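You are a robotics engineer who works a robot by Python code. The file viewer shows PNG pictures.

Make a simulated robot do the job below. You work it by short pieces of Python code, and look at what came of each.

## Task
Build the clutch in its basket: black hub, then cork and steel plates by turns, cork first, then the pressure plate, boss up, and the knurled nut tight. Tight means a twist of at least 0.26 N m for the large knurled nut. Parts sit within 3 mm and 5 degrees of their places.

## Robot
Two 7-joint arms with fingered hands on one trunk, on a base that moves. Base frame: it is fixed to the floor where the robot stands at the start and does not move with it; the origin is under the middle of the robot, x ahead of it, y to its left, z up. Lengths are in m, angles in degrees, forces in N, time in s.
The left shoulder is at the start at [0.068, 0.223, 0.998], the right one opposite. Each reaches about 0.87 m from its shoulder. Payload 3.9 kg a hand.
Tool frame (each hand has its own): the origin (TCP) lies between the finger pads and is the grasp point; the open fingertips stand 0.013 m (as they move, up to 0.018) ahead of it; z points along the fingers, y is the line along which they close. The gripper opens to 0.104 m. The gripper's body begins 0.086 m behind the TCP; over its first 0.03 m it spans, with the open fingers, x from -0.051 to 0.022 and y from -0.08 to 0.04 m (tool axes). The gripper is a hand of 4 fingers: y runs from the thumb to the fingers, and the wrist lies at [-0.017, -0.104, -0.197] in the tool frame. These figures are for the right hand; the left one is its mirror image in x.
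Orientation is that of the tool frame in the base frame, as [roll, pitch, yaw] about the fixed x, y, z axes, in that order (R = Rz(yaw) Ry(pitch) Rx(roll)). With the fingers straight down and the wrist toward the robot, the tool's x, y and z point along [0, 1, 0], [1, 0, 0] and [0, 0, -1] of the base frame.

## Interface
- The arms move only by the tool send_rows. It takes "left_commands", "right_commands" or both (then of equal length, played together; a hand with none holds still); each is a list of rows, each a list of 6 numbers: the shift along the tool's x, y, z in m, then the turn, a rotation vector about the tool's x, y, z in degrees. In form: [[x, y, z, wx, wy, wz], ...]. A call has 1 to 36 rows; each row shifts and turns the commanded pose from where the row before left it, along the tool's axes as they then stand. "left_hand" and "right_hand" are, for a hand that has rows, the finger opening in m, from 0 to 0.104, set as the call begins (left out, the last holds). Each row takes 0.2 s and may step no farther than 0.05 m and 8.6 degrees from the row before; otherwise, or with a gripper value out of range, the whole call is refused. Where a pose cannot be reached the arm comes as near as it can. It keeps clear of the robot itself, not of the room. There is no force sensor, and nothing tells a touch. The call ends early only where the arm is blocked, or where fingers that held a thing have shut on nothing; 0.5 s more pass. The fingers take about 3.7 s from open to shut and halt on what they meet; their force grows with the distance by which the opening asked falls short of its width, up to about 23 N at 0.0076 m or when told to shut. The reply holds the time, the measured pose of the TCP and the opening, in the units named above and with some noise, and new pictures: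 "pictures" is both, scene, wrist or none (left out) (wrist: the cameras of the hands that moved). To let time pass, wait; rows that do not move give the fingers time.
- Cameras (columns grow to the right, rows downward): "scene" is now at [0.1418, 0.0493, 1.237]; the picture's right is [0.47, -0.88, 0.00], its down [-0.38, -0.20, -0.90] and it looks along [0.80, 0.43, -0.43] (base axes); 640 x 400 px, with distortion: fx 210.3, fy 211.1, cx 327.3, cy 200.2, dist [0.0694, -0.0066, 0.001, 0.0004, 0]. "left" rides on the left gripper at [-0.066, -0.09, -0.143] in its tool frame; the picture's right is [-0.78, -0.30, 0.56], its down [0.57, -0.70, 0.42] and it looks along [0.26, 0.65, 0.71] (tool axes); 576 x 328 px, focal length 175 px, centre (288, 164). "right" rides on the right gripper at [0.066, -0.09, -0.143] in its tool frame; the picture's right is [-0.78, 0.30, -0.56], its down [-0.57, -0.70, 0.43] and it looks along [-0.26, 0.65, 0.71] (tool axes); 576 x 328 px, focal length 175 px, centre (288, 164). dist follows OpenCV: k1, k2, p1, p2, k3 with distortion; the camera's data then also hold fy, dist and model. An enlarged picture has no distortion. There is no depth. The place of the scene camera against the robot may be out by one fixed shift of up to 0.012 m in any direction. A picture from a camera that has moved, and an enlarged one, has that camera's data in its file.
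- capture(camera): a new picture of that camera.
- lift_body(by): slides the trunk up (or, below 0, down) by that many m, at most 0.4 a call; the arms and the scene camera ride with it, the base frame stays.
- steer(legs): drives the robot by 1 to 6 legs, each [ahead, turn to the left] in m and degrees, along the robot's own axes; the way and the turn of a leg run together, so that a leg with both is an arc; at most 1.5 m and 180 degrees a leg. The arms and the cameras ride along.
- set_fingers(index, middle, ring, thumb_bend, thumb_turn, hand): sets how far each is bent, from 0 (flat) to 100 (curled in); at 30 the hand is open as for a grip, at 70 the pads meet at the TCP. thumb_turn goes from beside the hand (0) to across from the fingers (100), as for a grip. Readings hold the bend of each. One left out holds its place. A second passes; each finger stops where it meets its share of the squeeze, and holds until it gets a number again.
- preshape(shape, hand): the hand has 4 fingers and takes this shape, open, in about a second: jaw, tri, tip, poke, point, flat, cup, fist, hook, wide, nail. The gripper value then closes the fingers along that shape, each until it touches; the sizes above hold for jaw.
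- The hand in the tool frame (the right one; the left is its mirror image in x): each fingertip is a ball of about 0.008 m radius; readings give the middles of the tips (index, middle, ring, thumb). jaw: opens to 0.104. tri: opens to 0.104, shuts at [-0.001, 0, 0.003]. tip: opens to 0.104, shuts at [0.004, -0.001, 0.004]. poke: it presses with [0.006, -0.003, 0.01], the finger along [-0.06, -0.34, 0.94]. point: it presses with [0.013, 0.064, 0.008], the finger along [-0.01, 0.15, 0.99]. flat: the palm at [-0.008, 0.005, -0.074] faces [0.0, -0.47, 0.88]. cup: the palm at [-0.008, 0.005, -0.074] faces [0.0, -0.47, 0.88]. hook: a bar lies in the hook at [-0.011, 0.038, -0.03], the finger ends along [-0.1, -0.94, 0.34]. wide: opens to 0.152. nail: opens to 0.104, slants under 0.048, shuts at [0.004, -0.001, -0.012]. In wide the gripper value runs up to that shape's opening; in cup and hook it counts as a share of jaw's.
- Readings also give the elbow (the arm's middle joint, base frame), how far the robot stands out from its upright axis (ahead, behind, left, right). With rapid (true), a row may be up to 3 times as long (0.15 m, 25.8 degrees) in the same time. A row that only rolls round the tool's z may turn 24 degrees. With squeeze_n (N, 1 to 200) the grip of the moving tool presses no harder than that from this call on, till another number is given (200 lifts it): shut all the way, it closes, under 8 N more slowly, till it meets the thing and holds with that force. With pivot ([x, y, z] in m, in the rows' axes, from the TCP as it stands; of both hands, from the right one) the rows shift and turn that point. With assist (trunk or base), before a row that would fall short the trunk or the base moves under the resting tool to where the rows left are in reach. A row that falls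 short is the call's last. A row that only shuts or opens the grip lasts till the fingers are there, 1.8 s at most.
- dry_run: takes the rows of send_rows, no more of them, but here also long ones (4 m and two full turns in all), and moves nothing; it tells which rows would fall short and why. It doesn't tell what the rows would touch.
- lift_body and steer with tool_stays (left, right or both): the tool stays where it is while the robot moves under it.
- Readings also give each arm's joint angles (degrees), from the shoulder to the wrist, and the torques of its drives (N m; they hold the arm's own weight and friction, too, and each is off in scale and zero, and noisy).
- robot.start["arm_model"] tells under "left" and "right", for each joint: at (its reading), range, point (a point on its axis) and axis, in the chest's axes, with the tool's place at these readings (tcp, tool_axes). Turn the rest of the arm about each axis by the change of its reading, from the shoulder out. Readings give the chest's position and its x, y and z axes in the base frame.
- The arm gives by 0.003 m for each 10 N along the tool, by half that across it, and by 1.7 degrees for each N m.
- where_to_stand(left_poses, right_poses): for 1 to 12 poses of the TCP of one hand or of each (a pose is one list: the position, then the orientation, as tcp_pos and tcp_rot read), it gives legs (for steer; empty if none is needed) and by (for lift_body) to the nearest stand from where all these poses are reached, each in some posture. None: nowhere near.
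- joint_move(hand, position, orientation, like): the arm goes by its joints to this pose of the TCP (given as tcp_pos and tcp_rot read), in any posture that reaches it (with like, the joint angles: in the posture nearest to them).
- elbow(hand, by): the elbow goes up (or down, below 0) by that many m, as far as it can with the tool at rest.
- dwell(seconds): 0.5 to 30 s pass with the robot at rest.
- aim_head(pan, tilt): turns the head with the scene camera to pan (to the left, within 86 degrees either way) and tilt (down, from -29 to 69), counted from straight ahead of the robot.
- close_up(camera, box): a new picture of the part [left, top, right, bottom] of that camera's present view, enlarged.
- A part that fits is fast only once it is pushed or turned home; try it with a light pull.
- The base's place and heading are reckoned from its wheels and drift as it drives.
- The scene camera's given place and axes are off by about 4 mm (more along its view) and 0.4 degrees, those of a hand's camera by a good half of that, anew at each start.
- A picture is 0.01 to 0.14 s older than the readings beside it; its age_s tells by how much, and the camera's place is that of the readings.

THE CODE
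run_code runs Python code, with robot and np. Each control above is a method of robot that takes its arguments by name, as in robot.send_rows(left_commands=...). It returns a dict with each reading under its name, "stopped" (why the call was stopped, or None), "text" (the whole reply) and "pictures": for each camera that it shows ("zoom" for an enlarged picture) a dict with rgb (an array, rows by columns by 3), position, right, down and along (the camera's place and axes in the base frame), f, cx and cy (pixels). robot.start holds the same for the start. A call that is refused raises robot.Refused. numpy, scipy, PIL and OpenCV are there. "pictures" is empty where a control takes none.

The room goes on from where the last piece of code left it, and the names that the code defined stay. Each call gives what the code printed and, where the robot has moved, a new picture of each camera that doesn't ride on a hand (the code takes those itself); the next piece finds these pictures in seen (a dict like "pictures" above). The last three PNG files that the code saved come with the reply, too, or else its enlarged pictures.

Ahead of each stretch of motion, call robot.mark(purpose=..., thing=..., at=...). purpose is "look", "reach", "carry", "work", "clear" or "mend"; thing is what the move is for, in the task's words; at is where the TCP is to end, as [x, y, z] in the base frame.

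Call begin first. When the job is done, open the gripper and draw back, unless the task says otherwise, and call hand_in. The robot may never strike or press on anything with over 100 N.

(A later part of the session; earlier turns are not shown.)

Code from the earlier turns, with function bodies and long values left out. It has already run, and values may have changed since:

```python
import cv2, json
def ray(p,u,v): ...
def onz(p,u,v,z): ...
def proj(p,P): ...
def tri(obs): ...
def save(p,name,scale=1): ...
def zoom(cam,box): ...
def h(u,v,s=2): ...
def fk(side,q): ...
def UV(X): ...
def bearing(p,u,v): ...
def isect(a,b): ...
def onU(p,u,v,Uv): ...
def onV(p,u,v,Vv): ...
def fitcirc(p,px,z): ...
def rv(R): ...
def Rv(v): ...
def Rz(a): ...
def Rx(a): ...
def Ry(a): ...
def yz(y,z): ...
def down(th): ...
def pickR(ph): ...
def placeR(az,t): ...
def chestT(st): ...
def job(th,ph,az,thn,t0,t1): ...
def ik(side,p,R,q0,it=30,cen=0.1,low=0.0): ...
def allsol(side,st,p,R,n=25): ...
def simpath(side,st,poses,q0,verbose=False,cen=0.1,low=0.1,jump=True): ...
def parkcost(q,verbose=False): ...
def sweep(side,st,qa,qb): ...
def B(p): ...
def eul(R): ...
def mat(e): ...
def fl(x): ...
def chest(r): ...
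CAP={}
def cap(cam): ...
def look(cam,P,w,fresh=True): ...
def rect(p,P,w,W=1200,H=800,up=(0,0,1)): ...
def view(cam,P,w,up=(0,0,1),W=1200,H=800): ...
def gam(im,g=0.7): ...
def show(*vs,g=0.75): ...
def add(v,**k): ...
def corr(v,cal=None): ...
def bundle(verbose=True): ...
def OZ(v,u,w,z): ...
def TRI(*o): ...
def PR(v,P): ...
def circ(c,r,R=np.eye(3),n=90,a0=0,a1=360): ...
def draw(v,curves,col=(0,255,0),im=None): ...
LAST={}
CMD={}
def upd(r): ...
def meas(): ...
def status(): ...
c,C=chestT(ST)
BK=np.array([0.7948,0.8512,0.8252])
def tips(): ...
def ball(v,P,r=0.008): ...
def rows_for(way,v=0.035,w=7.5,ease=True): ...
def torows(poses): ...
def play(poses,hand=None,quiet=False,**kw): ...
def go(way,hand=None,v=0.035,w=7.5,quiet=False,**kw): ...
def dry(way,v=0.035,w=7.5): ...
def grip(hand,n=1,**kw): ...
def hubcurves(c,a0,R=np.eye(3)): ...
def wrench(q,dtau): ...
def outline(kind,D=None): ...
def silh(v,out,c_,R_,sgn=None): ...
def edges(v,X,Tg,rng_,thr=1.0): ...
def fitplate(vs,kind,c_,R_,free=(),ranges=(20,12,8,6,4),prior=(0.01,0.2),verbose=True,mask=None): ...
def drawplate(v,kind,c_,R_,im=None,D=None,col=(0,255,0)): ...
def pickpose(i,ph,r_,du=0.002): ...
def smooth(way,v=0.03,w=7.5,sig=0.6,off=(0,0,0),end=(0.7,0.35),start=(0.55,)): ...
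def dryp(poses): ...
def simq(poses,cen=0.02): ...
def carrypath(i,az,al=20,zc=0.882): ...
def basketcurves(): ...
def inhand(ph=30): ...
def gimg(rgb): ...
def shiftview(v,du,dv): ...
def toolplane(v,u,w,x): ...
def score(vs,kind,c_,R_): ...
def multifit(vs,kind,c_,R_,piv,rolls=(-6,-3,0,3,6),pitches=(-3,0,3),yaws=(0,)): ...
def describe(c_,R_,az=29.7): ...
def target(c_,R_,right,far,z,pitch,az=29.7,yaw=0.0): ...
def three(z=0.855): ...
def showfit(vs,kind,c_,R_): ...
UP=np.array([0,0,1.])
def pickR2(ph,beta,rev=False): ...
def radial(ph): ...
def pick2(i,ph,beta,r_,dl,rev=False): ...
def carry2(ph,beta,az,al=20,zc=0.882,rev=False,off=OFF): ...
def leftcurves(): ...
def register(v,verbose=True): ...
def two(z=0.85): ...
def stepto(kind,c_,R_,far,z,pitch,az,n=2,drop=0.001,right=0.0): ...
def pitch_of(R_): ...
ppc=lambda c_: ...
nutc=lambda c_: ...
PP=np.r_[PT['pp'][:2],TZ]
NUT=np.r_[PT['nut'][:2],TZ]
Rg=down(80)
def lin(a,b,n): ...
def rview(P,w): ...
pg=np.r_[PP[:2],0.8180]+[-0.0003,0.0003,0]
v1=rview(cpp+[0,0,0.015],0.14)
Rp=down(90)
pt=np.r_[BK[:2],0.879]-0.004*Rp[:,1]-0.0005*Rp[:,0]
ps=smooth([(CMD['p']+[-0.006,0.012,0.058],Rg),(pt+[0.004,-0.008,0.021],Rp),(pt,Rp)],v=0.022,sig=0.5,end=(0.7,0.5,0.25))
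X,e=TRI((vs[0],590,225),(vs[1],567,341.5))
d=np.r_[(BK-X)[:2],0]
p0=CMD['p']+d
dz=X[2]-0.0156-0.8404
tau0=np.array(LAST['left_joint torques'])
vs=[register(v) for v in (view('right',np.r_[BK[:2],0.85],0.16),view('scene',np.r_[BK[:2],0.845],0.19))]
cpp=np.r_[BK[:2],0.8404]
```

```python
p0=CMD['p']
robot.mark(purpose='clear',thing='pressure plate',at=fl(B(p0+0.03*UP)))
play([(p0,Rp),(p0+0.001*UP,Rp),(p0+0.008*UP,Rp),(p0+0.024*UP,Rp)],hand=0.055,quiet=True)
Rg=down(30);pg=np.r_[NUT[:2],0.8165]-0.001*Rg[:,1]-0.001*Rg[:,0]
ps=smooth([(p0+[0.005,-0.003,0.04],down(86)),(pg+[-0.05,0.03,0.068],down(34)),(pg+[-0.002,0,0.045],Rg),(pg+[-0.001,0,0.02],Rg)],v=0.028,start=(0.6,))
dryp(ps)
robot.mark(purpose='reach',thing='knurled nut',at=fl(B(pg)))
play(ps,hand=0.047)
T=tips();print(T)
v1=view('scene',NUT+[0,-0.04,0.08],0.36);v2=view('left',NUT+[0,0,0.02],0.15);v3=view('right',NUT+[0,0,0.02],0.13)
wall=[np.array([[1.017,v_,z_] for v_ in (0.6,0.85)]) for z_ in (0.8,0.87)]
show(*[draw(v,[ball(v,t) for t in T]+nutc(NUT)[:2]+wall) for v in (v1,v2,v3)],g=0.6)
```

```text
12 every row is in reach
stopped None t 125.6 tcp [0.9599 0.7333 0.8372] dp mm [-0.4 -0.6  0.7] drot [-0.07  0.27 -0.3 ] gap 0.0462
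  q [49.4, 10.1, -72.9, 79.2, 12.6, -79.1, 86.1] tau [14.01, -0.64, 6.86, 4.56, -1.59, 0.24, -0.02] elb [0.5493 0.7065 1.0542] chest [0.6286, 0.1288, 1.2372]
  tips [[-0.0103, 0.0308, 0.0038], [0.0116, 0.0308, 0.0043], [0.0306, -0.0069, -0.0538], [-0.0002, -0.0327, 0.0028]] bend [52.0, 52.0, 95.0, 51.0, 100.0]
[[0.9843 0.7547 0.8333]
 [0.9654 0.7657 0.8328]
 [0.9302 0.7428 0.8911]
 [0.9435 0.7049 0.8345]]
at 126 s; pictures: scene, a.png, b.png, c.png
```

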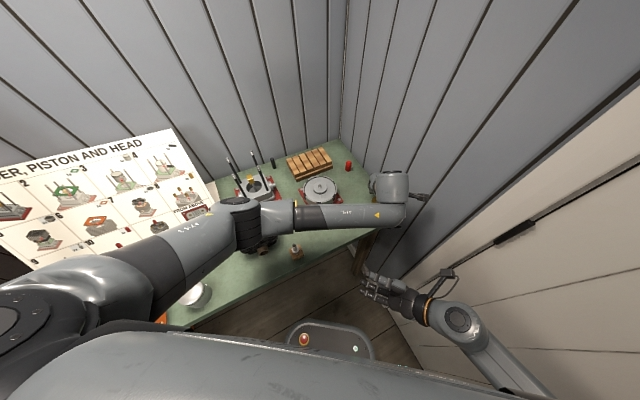

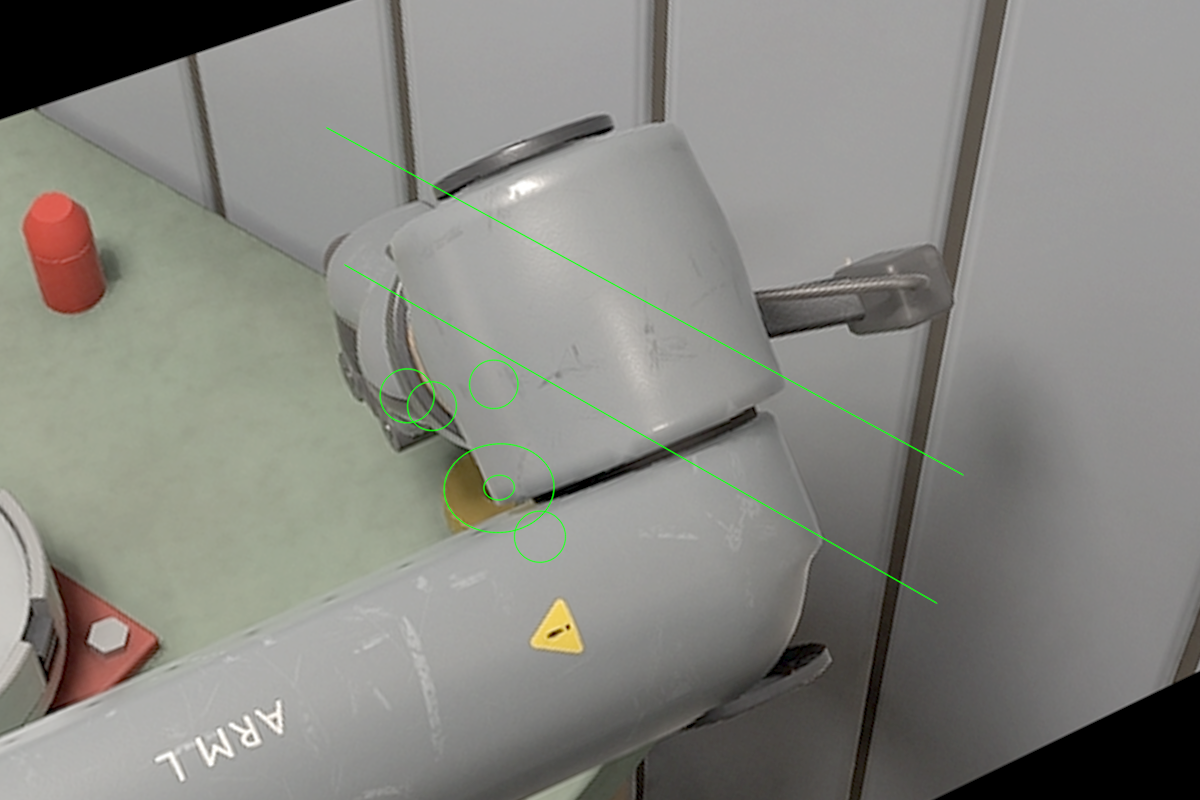

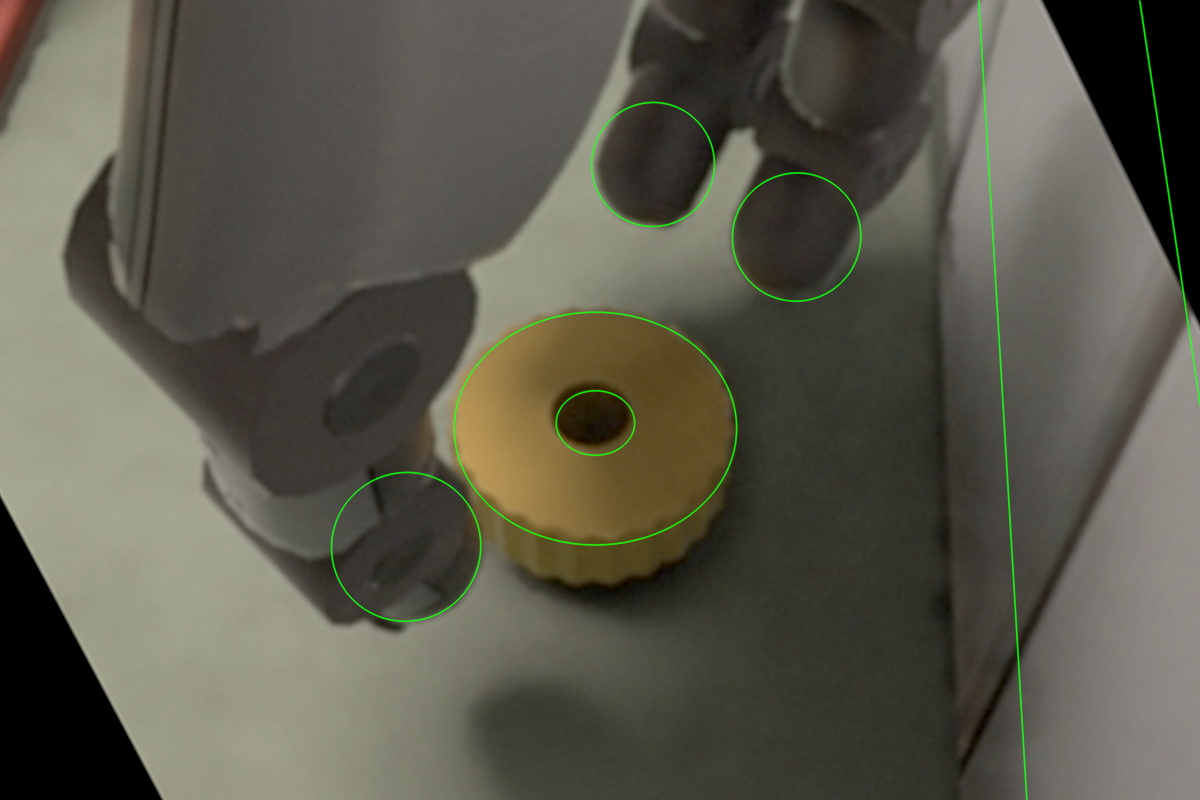

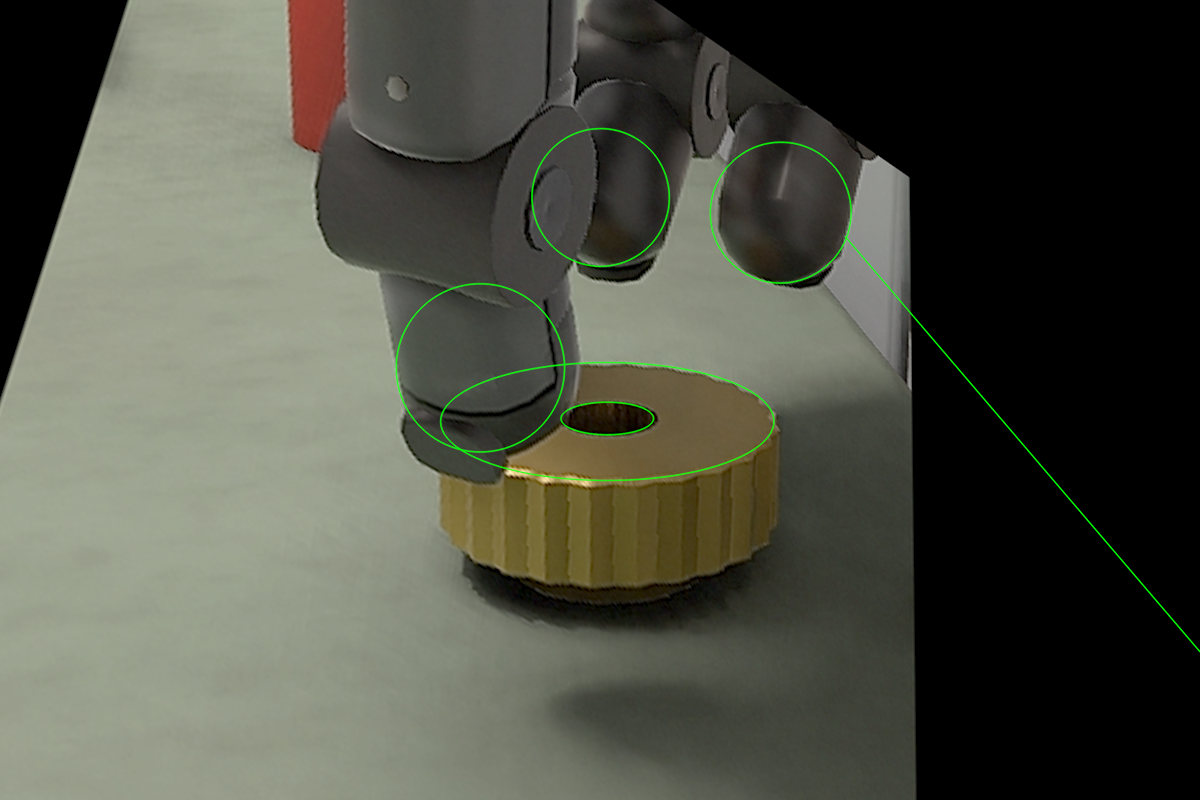

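```python
pg=pg+[-0.001,0.0008,-0.001]
go([(pg,Rg)],v=0.01,hand=0.044,quiet=True)
grip(0.0,squeeze_n=12)
T=tips();print(T)
v2=view('left',NUT+[0,0,0.012],0.1);v3=view('right',NUT+[0,0,0.015],0.1)
show(*[draw(v,[ball(v,t) for t in T]+nutc(NUT)[:2]) for v in (v2,v3)],g=0.6)
```

```text
stopped None t 128.4 tcp [0.9605 0.733  0.8152] dp mm [ 0.2 -1.7 -0.3] drot [-0.12  0.19 -0.3 ] gap 0.0304
  q [48.4, 8.9, -74.2, 75.7, 11.4, -76.1, 87.0] tau [14.4, -1.2, 6.65, 4.23, -1.59, 0.19, -0.08] elb [0.5518 0.6992 1.0503] chest [0.6285, 0.1288, 1.2372]
  tips [[-0.0085, 0.0217, 0.0044], [0.0113, 0.023, 0.0037], [0.0297, -0.0069, -0.0591], [0.0007, -0.0229, 0.0031]] bend [59.0, 59.0, 98.0, 59.0, 100.0]
[[0.9788 0.7474 0.8107]
 [0.9624 0.7585 0.8114]
 [0.9316 0.7421 0.8744]
 [0.9484 0.7135 0.8122]]
at 128 s; pictures: scene, a.png, b.png
```

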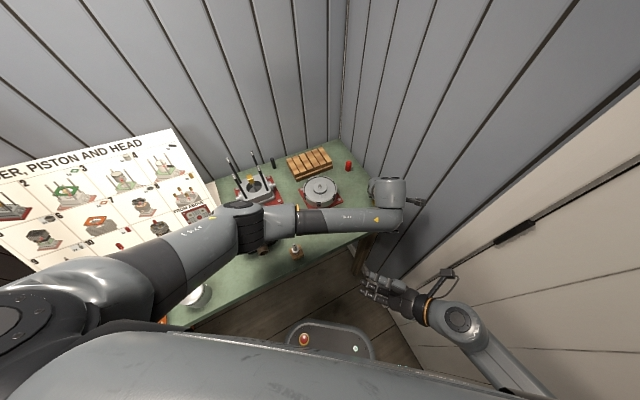

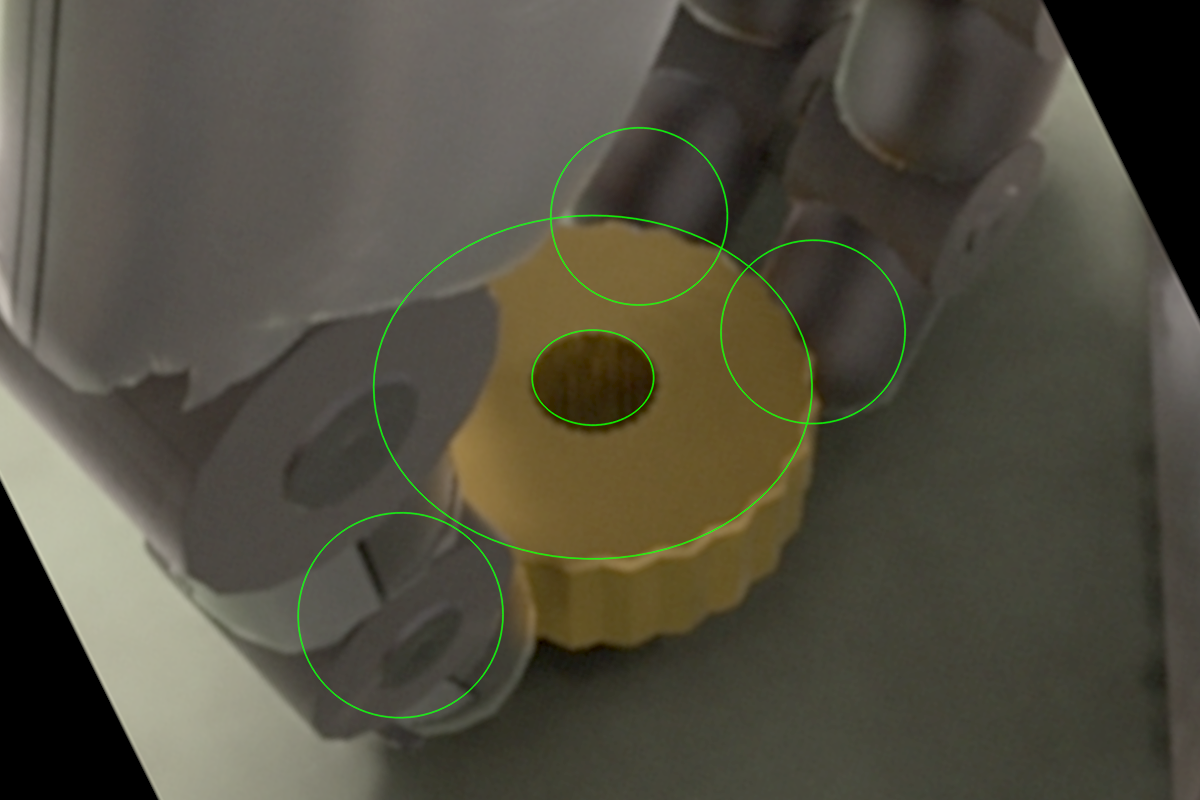

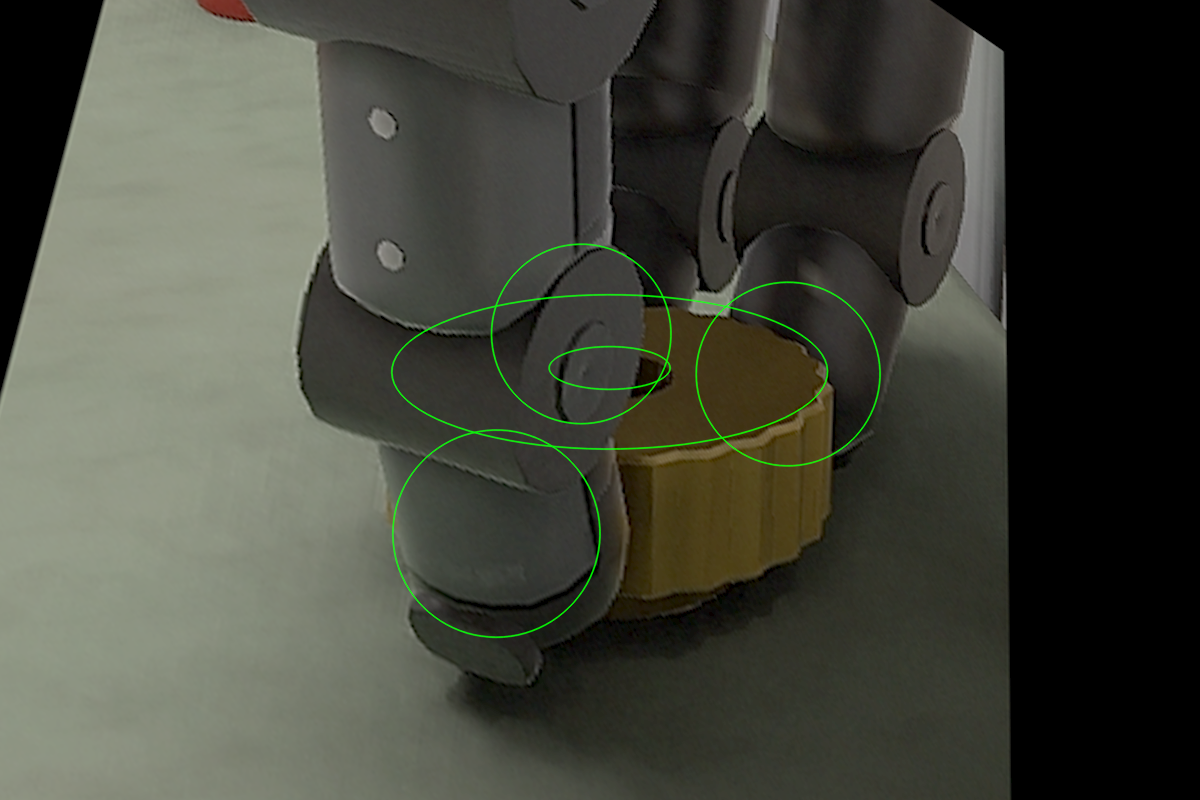

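```python
NOFF=np.array([0.0008,0.001,0.0])
Rp=down(0);pt=np.r_[BK[:2],0.887]-Rp@NOFF
ps=smooth([(pg+[-0.004,0.002,0.035],Rg),(pg+[-0.05,0.03,0.08],down(28)),(pt+[0.008,-0.005,0.018],Rp),(pt,Rp)],v=0.028,sig=0.5,end=(0.7,0.45,0.2))
dryp(ps)
robot.mark(purpose='carry',thing='knurled nut',at=fl(B(pt-0.007*UP)))
play(ps)
vs=[register(v) for v in (view('right',np.r_[BK[:2],0.858],0.15),view('left',np.r_[BK[:2],0.85],0.19))]+[view('scene',np.r_[BK[:2],0.855],0.19)]
cn=np.r_[BK[:2],0.872]
show(*[draw(v,nutc(cn)+[circ(cn,0.012)],im=draw(v,basketcurves(),(255,255,0))) for v in vs],g=0.6)
```

```text
12 every row is in reach
stopped None t 131.1 tcp [0.7948 0.8506 0.8874] dp mm [-0.9 -1.3  0.4] drot [-0.   0.1 -0. ] gap 0.0273
  q [38.0, 31.4, -58.4, 102.7, 11.8, -99.3, 97.0] tau [14.39, 2.58, 7.39, 5.07, -1.77, 0.08, -0.04] elb [0.4329 0.7423 1.0465] chest [0.6286, 0.129, 1.2369]
  tips [[-0.0091, 0.0208, 0.0036], [0.0109, 0.0221, 0.0047], [0.0301, -0.0055, -0.0653], [0.0001, -0.0214, 0.0027]] bend [60.0, 59.0, 100.0, 60.0, 100.0]
reg right -1 -3 mm [-0.13 -0.38]
reg left 5 -7 mm [ 0.82 -1.15] dz 0 [130, 132, 140, 146, 148, 149, 146, 137, 126, 117, 110]
at 131 s; pictures: scene, a.png, b.png, c.png
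```

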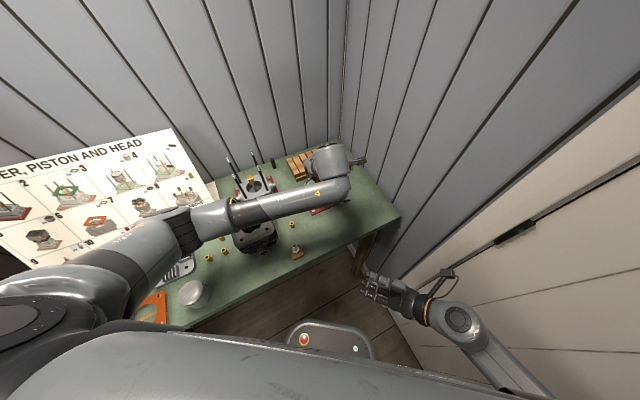

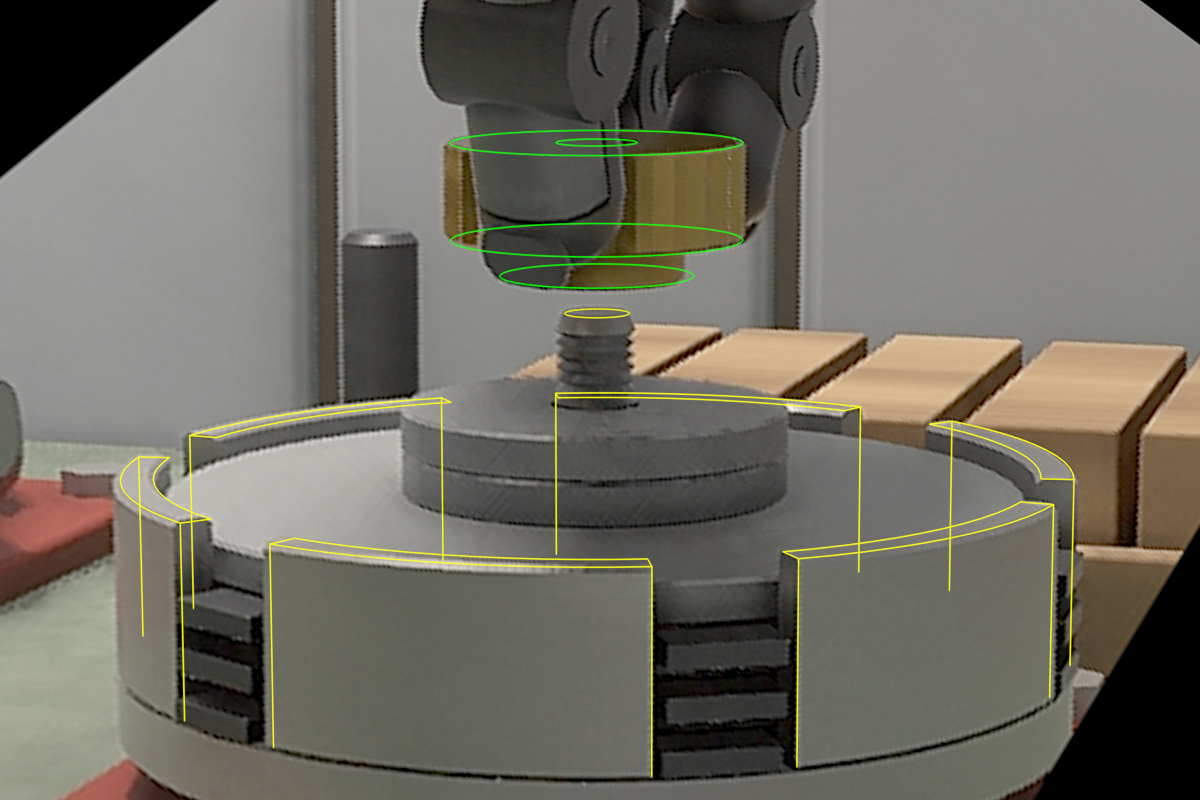

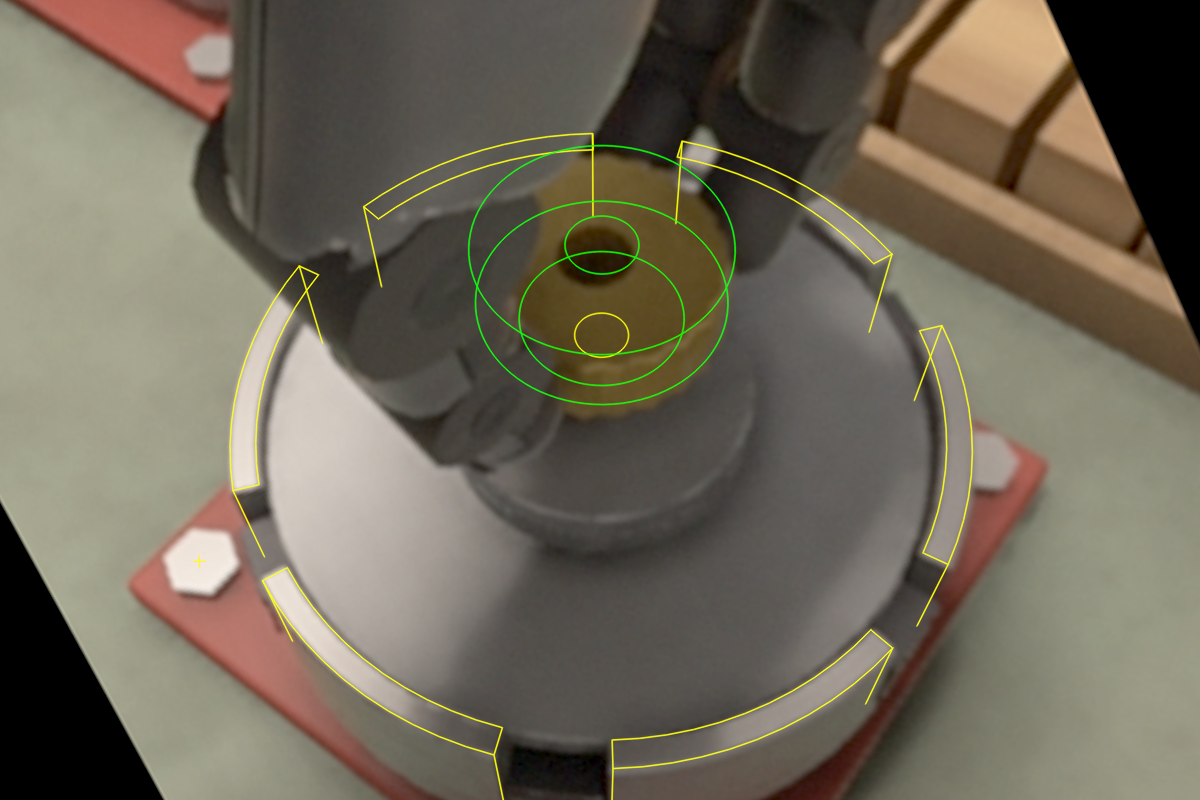

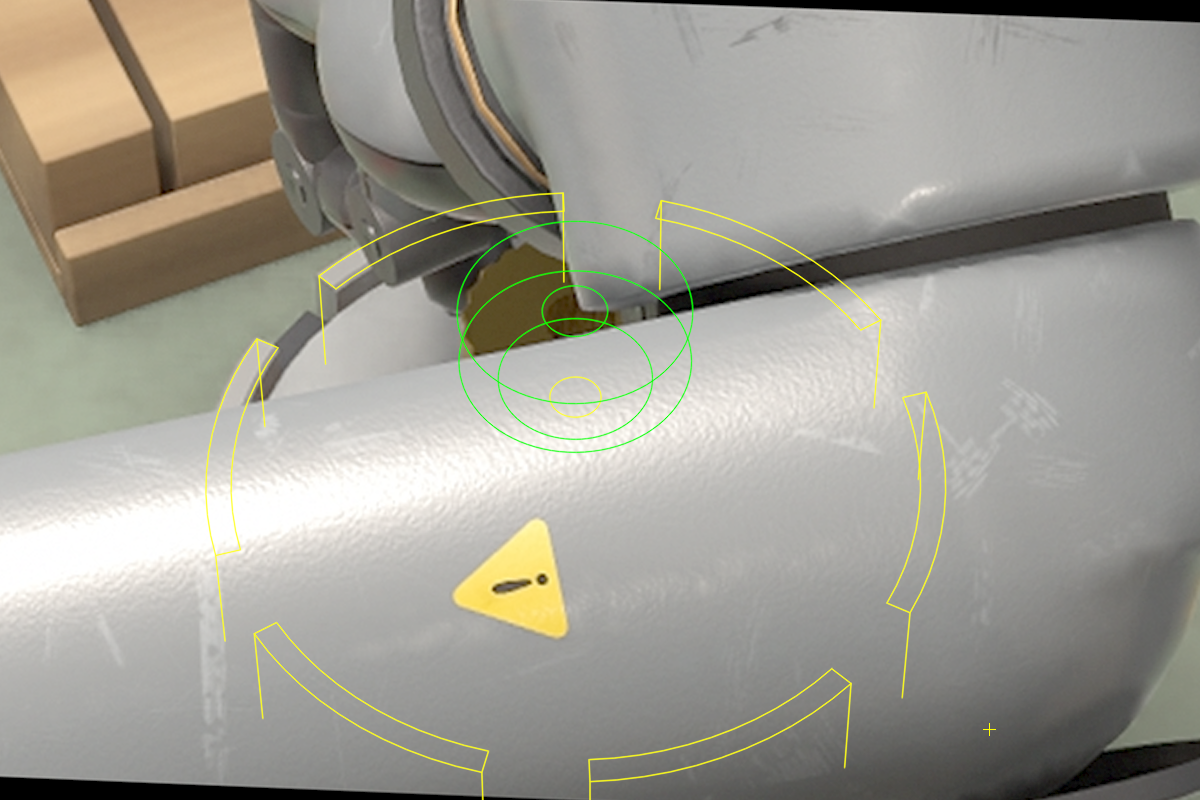

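```python
X,e=TRI((vs[0],595,145),(vs[1],598,253),(vs[2],578,321));print(X-BK,e)
d=np.r_[(BK-X)[:2],0];p0=CMD['p']+d;zb=X[2]-0.0165
NOFF=Rp.T@np.r_[(BK-p0)[:2],0];print('NOFF',NOFF,'tcp above nut bottom',p0[2]-zb);HN=p0[2]-zb
tau0=np.array(LAST['left_joint torques'])
play([(p0-z_*UP,Rp) for z_ in (0.001,0.003,0.0055,zb-0.864)])
print(wrench(LAST['left_joint angles'],np.array(LAST['left_joint torques'])-tau0))
def side(w=0.07):
    v=view('right',np.r_[BK[:2],0.866],w);return v
v=side();show(draw(v,[circ(np.r_[BK[:2],z_],0.011) for z_ in (0.856,0.864)]),g=0.55)
```

```text
[ 0.0002 -0.0014  0.0635] [array([-0.7,  2.6]), array([-1.6,  0.6]), array([ 1. , -2.2])]
NOFF [ 0.0006 -0.0004  0.    ] tcp above nut bottom 0.015566507779726457
stopped None t 132.3 tcp [0.794  0.8529 0.8786] dp mm [-1.4 -0.3 -1. ] drot [ 0.   0.1 -0.1] gap 0.0275
  q [37.6, 31.3, -58.9, 101.8, 11.3, -98.1, 97.2] tau [14.02, 1.95, 7.24, 4.88, -1.73, 0.09, 0.01] elb [0.4328 0.741  1.0454] chest [0.6285, 0.129, 1.2369]
  tips [[-0.009, 0.0222, 0.004], [0.0109, 0.0221, 0.0047], [0.0301, -0.0055, -0.0653], [-0.0009, -0.0222, 0.0027]] bend [59.0, 59.0, 100.0, 60.0, 100.0]
(array([-1.3794,  0.4462,  1.0272]), array([-0.1877, -0.214 , -0.186 ]))
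at 132 s; pictures: scene, a.png
```

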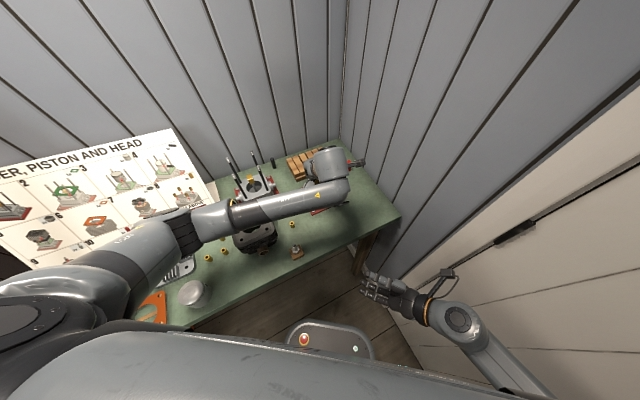

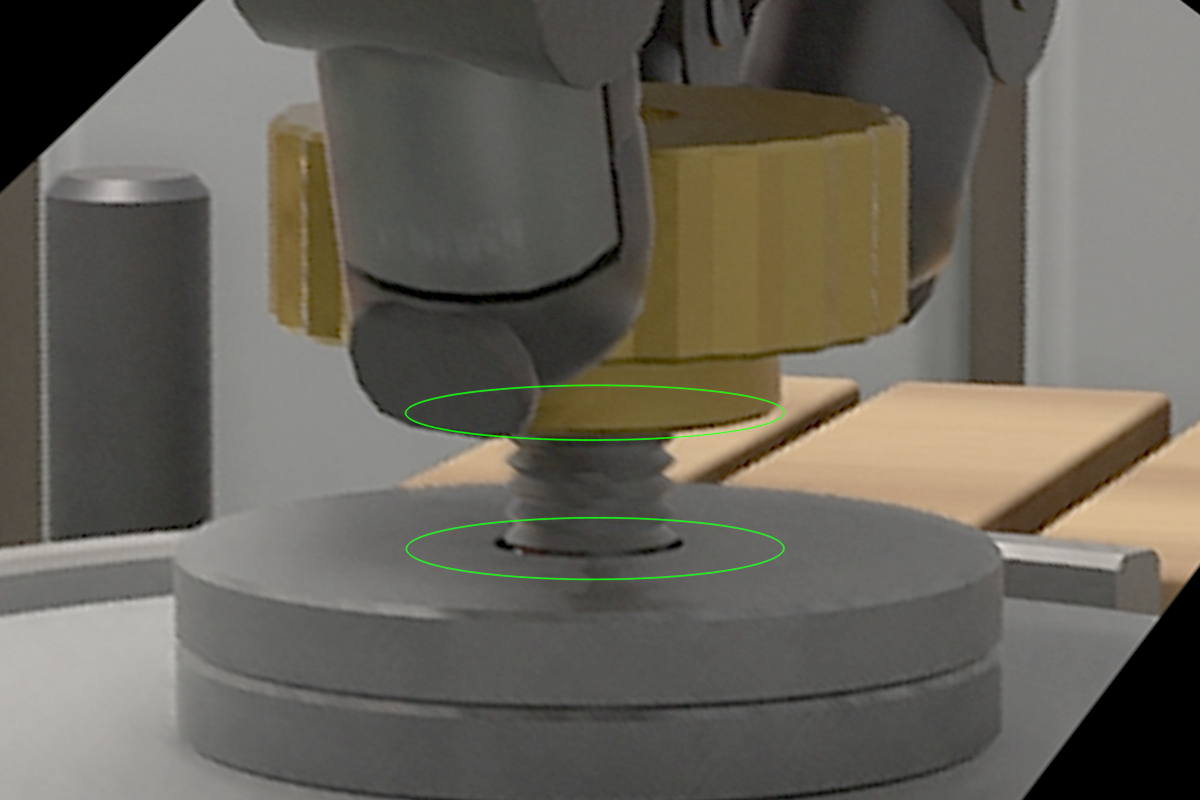

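```python
SV=v;raw=SV['raw'];k=raw['f']/CAP['right']['f']
SBOX=[288-raw['cx']/k,164-raw['cy']/k,288+(576-raw['cx'])/k,164+(328-raw['cy'])/k]
def side():
    z=dict(zoom('right',SBOX));z.update({n:raw[n] for n in('position','right','down','along')});v=rect(z,np.r_[BK[:2],0.866],0.07);v['cam']='right';return v
def nutgap(v):
    g=cv2.cvtColor(v['rgb'],cv2.COLOR_RGB2GRAY);gx,gy=gimg(v['rgb']);rx,ry=gimg(SV['rgb'])
    sc=cv2.matchTemplate(gx[560:800,130:1050],rx[590:770,160:1020],cv2.TM_CCORR)+cv2.matchTemplate(gy[560:800,130:1050],ry[590:770,160:1020],cv2.TM_CCORR)
    j,i=np.unravel_index(sc.argmax(),sc.shape);du,dv=i-30,j-30
    hsv=cv2.cvtColor(cv2.GaussianBlur(v['rgb'],(0,0),1.2),cv2.COLOR_RGB2HSV);m=(hsv[...,1]>150)&(hsv[...,0]>15)&(hsv[...,0]<32)&(hsv[...,2]>12)
    out=[]
    for u_ in (285,892):
        col=np.where(m[:,u_+du-4:u_+du+5].mean(1)>0.5)[0]
        out.append((col.min()-dv,col.max()-dv) if len(col)>60 else None)
    return (du,dv),out
print(nutgap(side()))
p0=CMD['p']
play([(p0-0.0015*UP,Rp),(p0-0.003*UP,Rp)])
print(wrench(LAST['left_joint angles'],np.array(LAST['left_joint torques'])-tau0))
v=side();print(nutgap(v));show(v,g=0.55)
```

```text
((np.int64(0), np.int64(0)), [(np.int64(132), np.int64(323)), (np.int64(131), np.int64(326))])
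stopped None t 132.9 tcp [0.7964 0.8529 0.8764] dp mm [ 0.9 -0.3 -0.2] drot [ 0.   0.1 -0.1] gap 0.0276
  q [37.4, 31.2, -59.0, 101.3, 11.1, -97.8, 97.3] tau [14.3, 2.12, 7.32, 5.06, -1.64, -0.08, -0.03] elb [0.4349 0.7442 1.0448] chest [0.6287, 0.1291, 1.2369]
  tips [[-0.009, 0.0222, 0.004], [0.0109, 0.0221, 0.0047], [0.0301, -0.0055, -0.0653], [0.0004, -0.0215, 0.0024]] bend [59.0, 59.0, 100.0, 60.0, 100.0]
(array([-0.7888,  0.6453, -0.1541]), array([ 0.026 , -0.2924, -0.2085]))
((np.int64(-1), np.int64(-1)), [(np.int64(185), np.int64(374)), (np.int64(166), np.int64(378))])
at 133 s; pictures: scene, a.png
```

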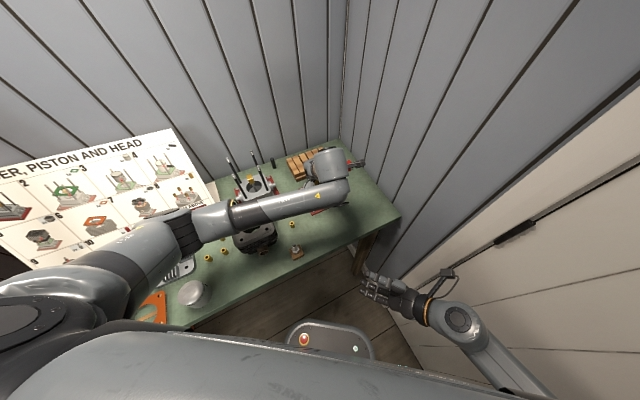

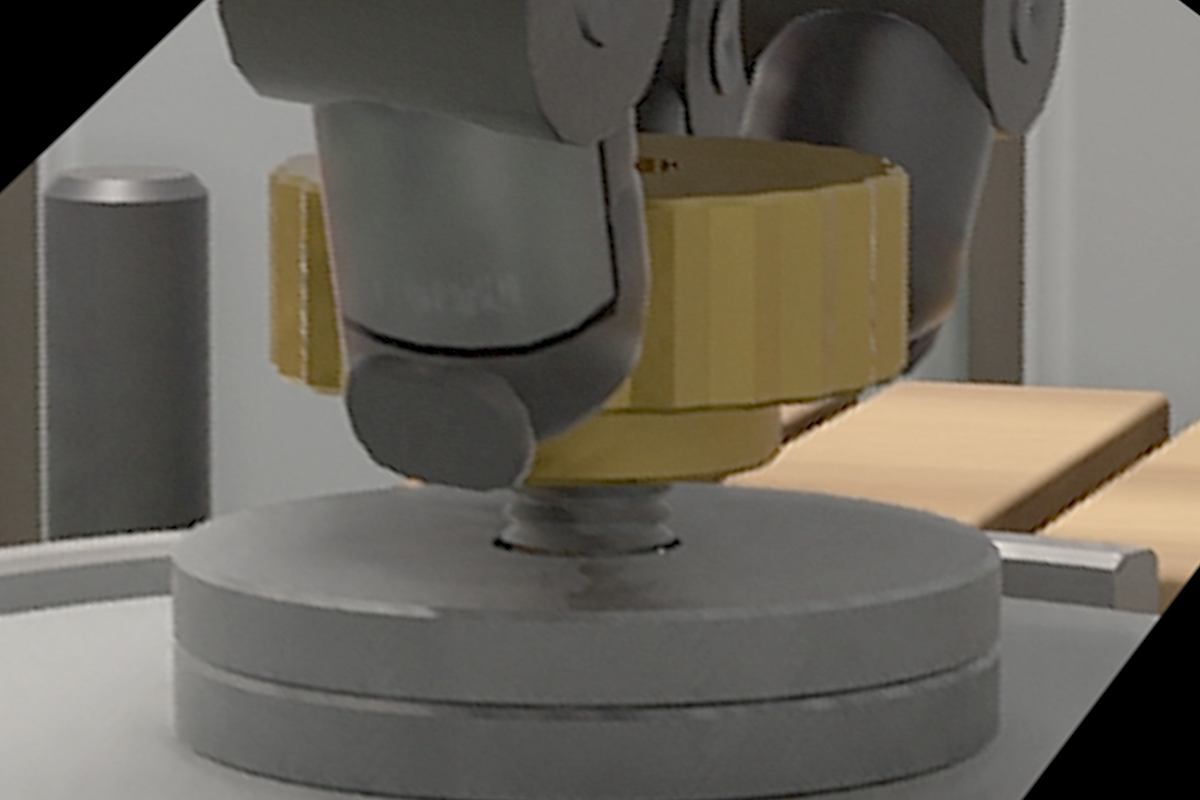

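```python
def gapmm(v):
    s,o=nutgap(v);b=[x[1]-r_ for x,r_ in zip(o,(323,326)) if x is not None];return np.round(8.2-np.array(b)/17.0,2)
g0=gapmm(v).mean()
for i in range(3):
    play([(CMD['p']-0.002*UP,Rp)],quiet=True)
    v=side();g=gapmm(v);print(g,CMD['p'][2]-HN-0.856,wrench(LAST['left_joint angles'],np.array(LAST['left_joint torques'])-tau0))
    if g0-g.mean()<1.2:break
    g0=g.mean()
status();show(v,g=0.55)
```

```text
[5.26 5.02] 0.0030000000000000027 (array([-3.2828,  0.3641,  3.0196]), array([-0.2245, -0.2694, -0.1939]))
stopped None t 133.3 tcp [0.7966 0.8527 0.8761] dp mm [ 1.2 -0.5  1.5] drot [ 0.1  0.1 -0. ] gap 0.0271
  q [37.5, 31.0, -59.1, 101.1, 11.0, -97.7, 97.3] tau [13.57, 1.22, 6.86, 4.71, -1.51, 0.45, 0.03] elb [0.4349 0.7442 1.0448] chest [0.6281, 0.1289, 1.2369]
  tips [[-0.009, 0.0222, 0.004], [0.0109, 0.0221, 0.0047], [0.0301, -0.0055, -0.0653], [0.0004, -0.0215, 0.0024]] bend [59.0, 59.0, 100.0, 60.0, 100.0]
at 133 s; pictures: scene, a.png
```

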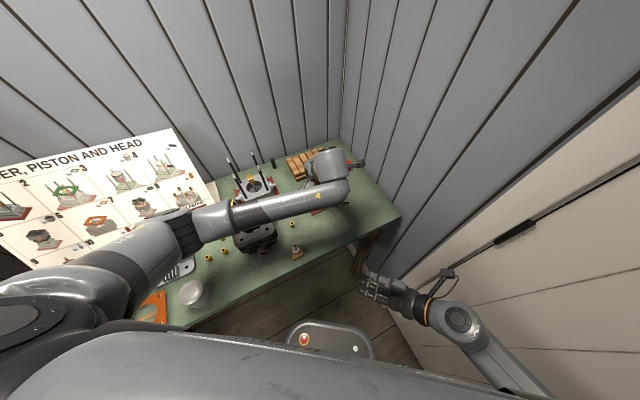

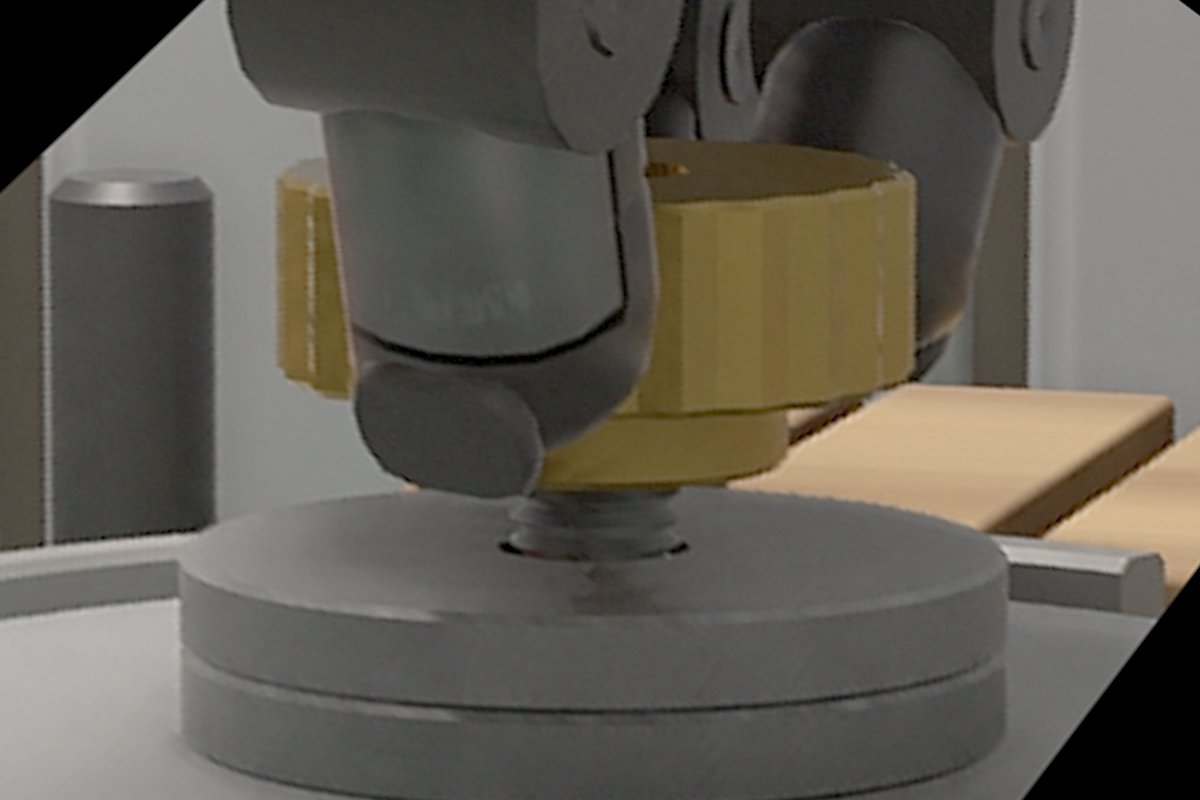

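```python
TH=0.0
def steps(total,mx,st=(0.5,),en=(0.5,)):
    n=int(np.ceil(abs(total)/mx+sum(1-e for e in st+en)));n=max(n,len(st+en));s=np.ones(n);s[:len(st)]=st;s[n-len(en):]=en;return s/s.sum()*total
def rollposes(ds,piv):
    ax=CMD['p']+CMD['R']@piv;out=[]
    for a in np.cumsum(ds):
        R=CMD['R']@Rz(a);out.append((ax-R@piv,R))
    return out
def roll(ds,piv,hand=None,**kw):
    global TH
    ps=rollposes(ds,piv)
    if hand is not None:kw['left_hand']=float(hand)
    upd(robot.send_rows(left_commands=[[0,0,0,0,0,float(d)] for d in ds],pivot=fl(piv),**kw))
    CMD.update(p=ps[-1][0],R=ps[-1][1]);TH+=sum(ds)
    if LAST['stopped']: print(LAST['text']);status();raise RuntimeError('stopped')
ds=steps(175,12);ps=rollposes(ds,NOFF);q=simq(ps);print(q[::3])
cl=[]
for qq in q:
    t,R,P,A=fk('left',qq[:7]);pts=np.r_[np.linspace(P[3],P[4],4),np.linspace(P[4],P[4]-0.232*A[4],8),P[5:]]@C.T+c
    cl.append(min(np.linalg.norm(pts-s,axis=1).min() for s in [(0.625,0.91,0.975),(0.625,0.985,0.975),(0.55,0.91,0.975),(0.45,1.0,1.07)]))
print('clear',np.round(cl,3))
print(robot.dry_run(left_commands=[[0,0,0,0,0,float(d)] for d in ds])['text'].split('\n')[0])
assert min(cl)>0.075
robot.mark(purpose='work',thing='knurled nut',at=fl(B(np.r_[BK[:2],0.856+HN])))
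roll(ds,NOFF);status()
v=side();print(gapmm(v));v2=view('scene',np.r_[BK[:2],0.865],0.12);show(v,v2,g=0.55)
```

```text
[[  37.     34.    -60.    103.     12.    -93.     93.      0.      0.42    0.74    1.05]
 [  37.     47.    -61.    110.     21.    -67.     67.      0.      0.37    0.76    1.08]
 [  44.     56.    -65.    109.     47.    -44.     27.      0.      0.35    0.79    1.13]
 [  55.     55.    -68.     98.     93.    -45.    -33.      0.      0.38    0.8     1.17]
 [  59.     44.    -64.     78.    110.    -71.    -76.      0.      0.44    0.8     1.16]
 [  65.     33.    -65.     62.    110.    -90.   -103.      0.      0.5     0.79    1.16]]
clear [0.175 0.173 0.173 0.159 0.145 0.13  0.129 0.122 0.118 0.126 0.13  0.139 0.148 0.157 0.16  0.163]
every row is in reach
stopped None t 137.2 tcp [0.7956 0.8539 0.8752] dp mm [1.4 1.4 0.6] drot [ 0.02 -0.2  -0.1 ] gap 0.0278
  q [64.8, 32.8, -64.1, 62.3, 109.4, -90.4, -103.0] tau [19.4, 1.76, 8.03, 2.93, 0.96, 0.56, -0.28] elb [0.5013 0.7935 1.1595] chest [0.6291, 0.1293, 1.2371]
  tips [[-0.0092, 0.021, 0.0035], [0.0115, 0.0218, 0.0027], [0.0301, -0.0055, -0.0653], [-0.0011, -0.023, 0.0035]] bend [60.0, 60.0, 100.0, 60.0, 100.0]
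[4.44]
at 137 s; pictures: scene, a.png, b.png
```

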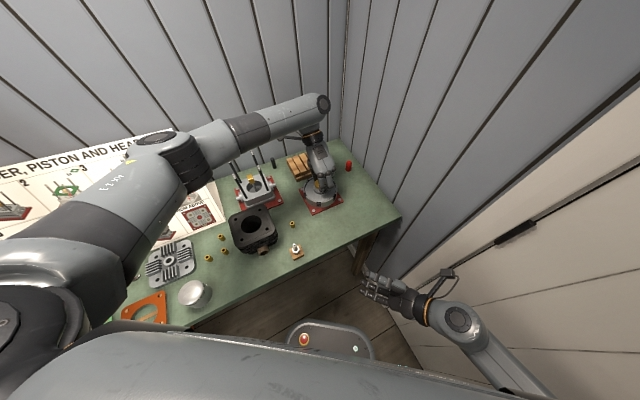

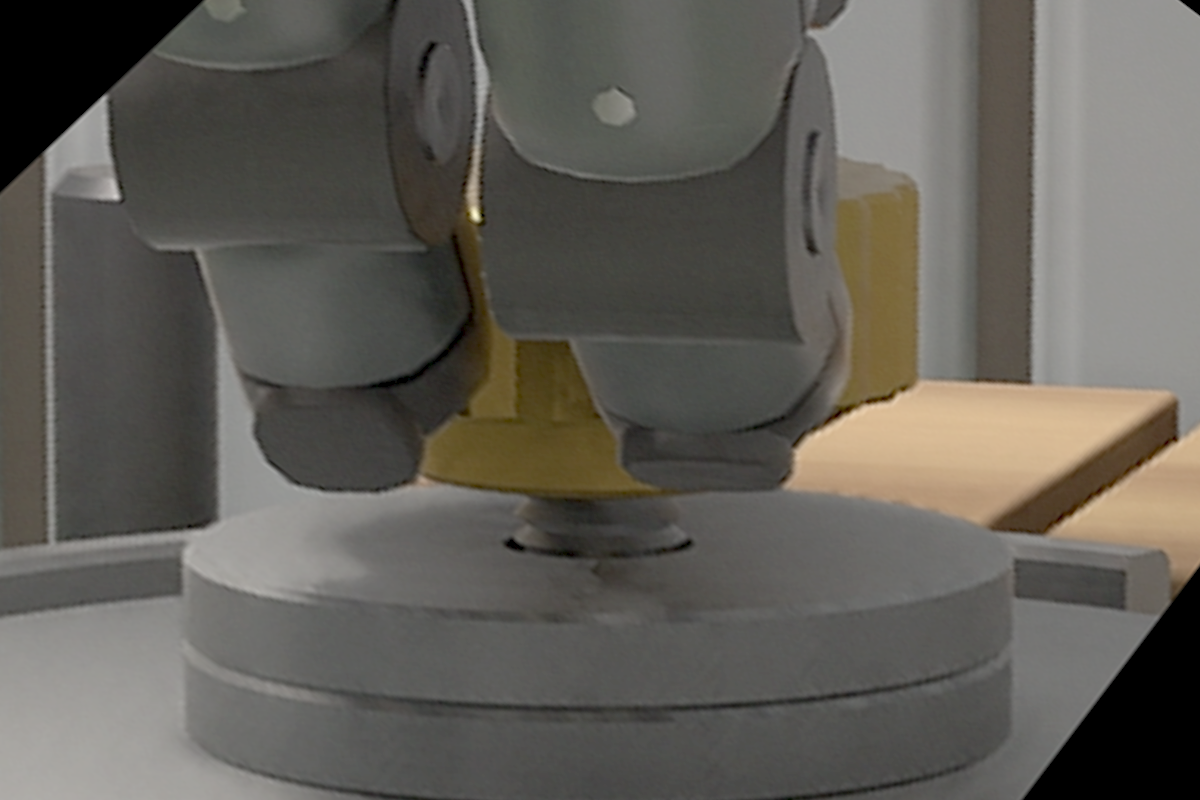

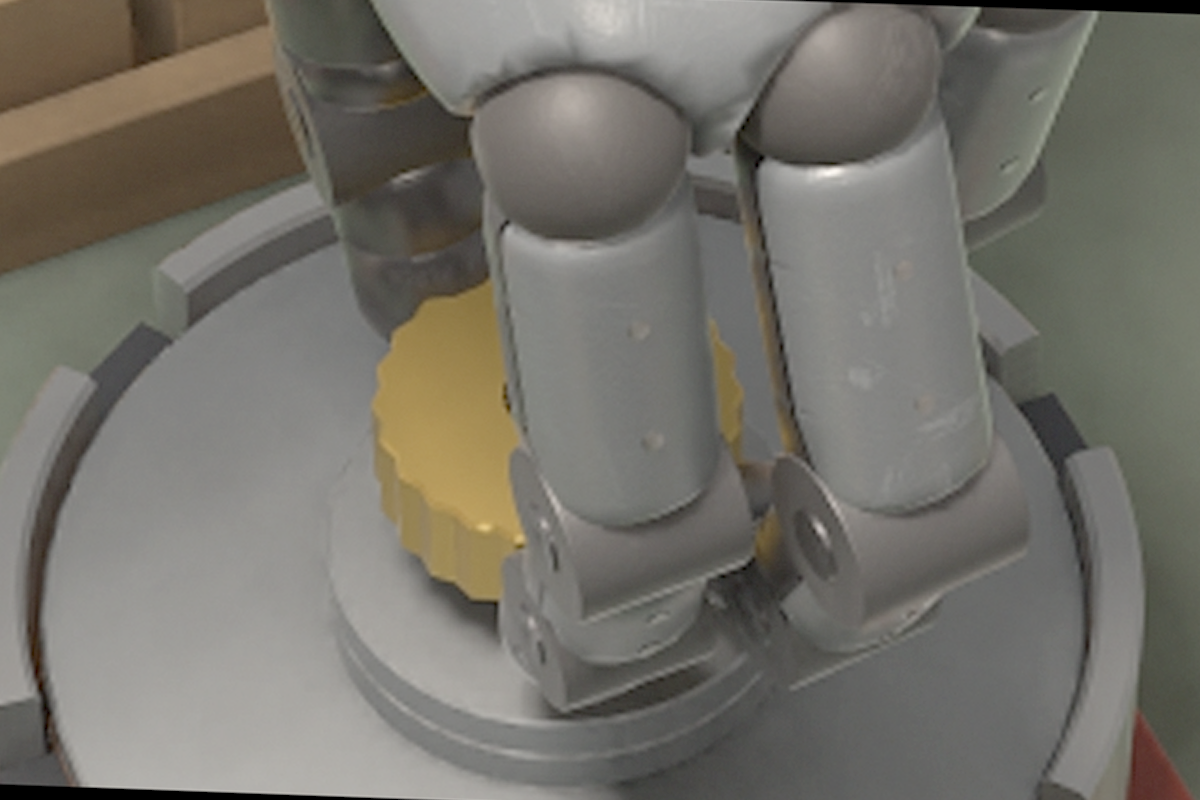

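```python
import inspect
print(TH, CMD, HN, NOFF)
status()
v=side(); print(gapmm(v)); show(v)
```

```text
175.0 {'p': array([0.7942, 0.8524, 0.8746]), 'R': array([[ 0.9962,  0.0872,  0.    ],
       [ 0.0872, -0.9962,  0.    ],
       [ 0.    ,  0.    , -1.    ]])} 0.015566507779726457 [ 0.0006 -0.0004  0.    ]
stopped None t 137.2 tcp [0.7956 0.8539 0.8752] dp mm [1.4 1.4 0.6] drot [ 0.02 -0.2  -0.1 ] gap 0.0278
  q [64.8, 32.8, -64.1, 62.3, 109.4, -90.4, -103.0] tau [19.4, 1.76, 8.03, 2.93, 0.96, 0.56, -0.28] elb [0.5013 0.7935 1.1595] chest [0.6291, 0.1293, 1.2371]
  tips [[-0.0092, 0.021, 0.0035], [0.0115, 0.0218, 0.0027], [0.0301, -0.0055, -0.0653], [-0.0011, -0.023, 0.0035]] bend [60.0, 60.0, 100.0, 60.0, 100.0]
[4.44]
at 137 s; pictures: a.png
```

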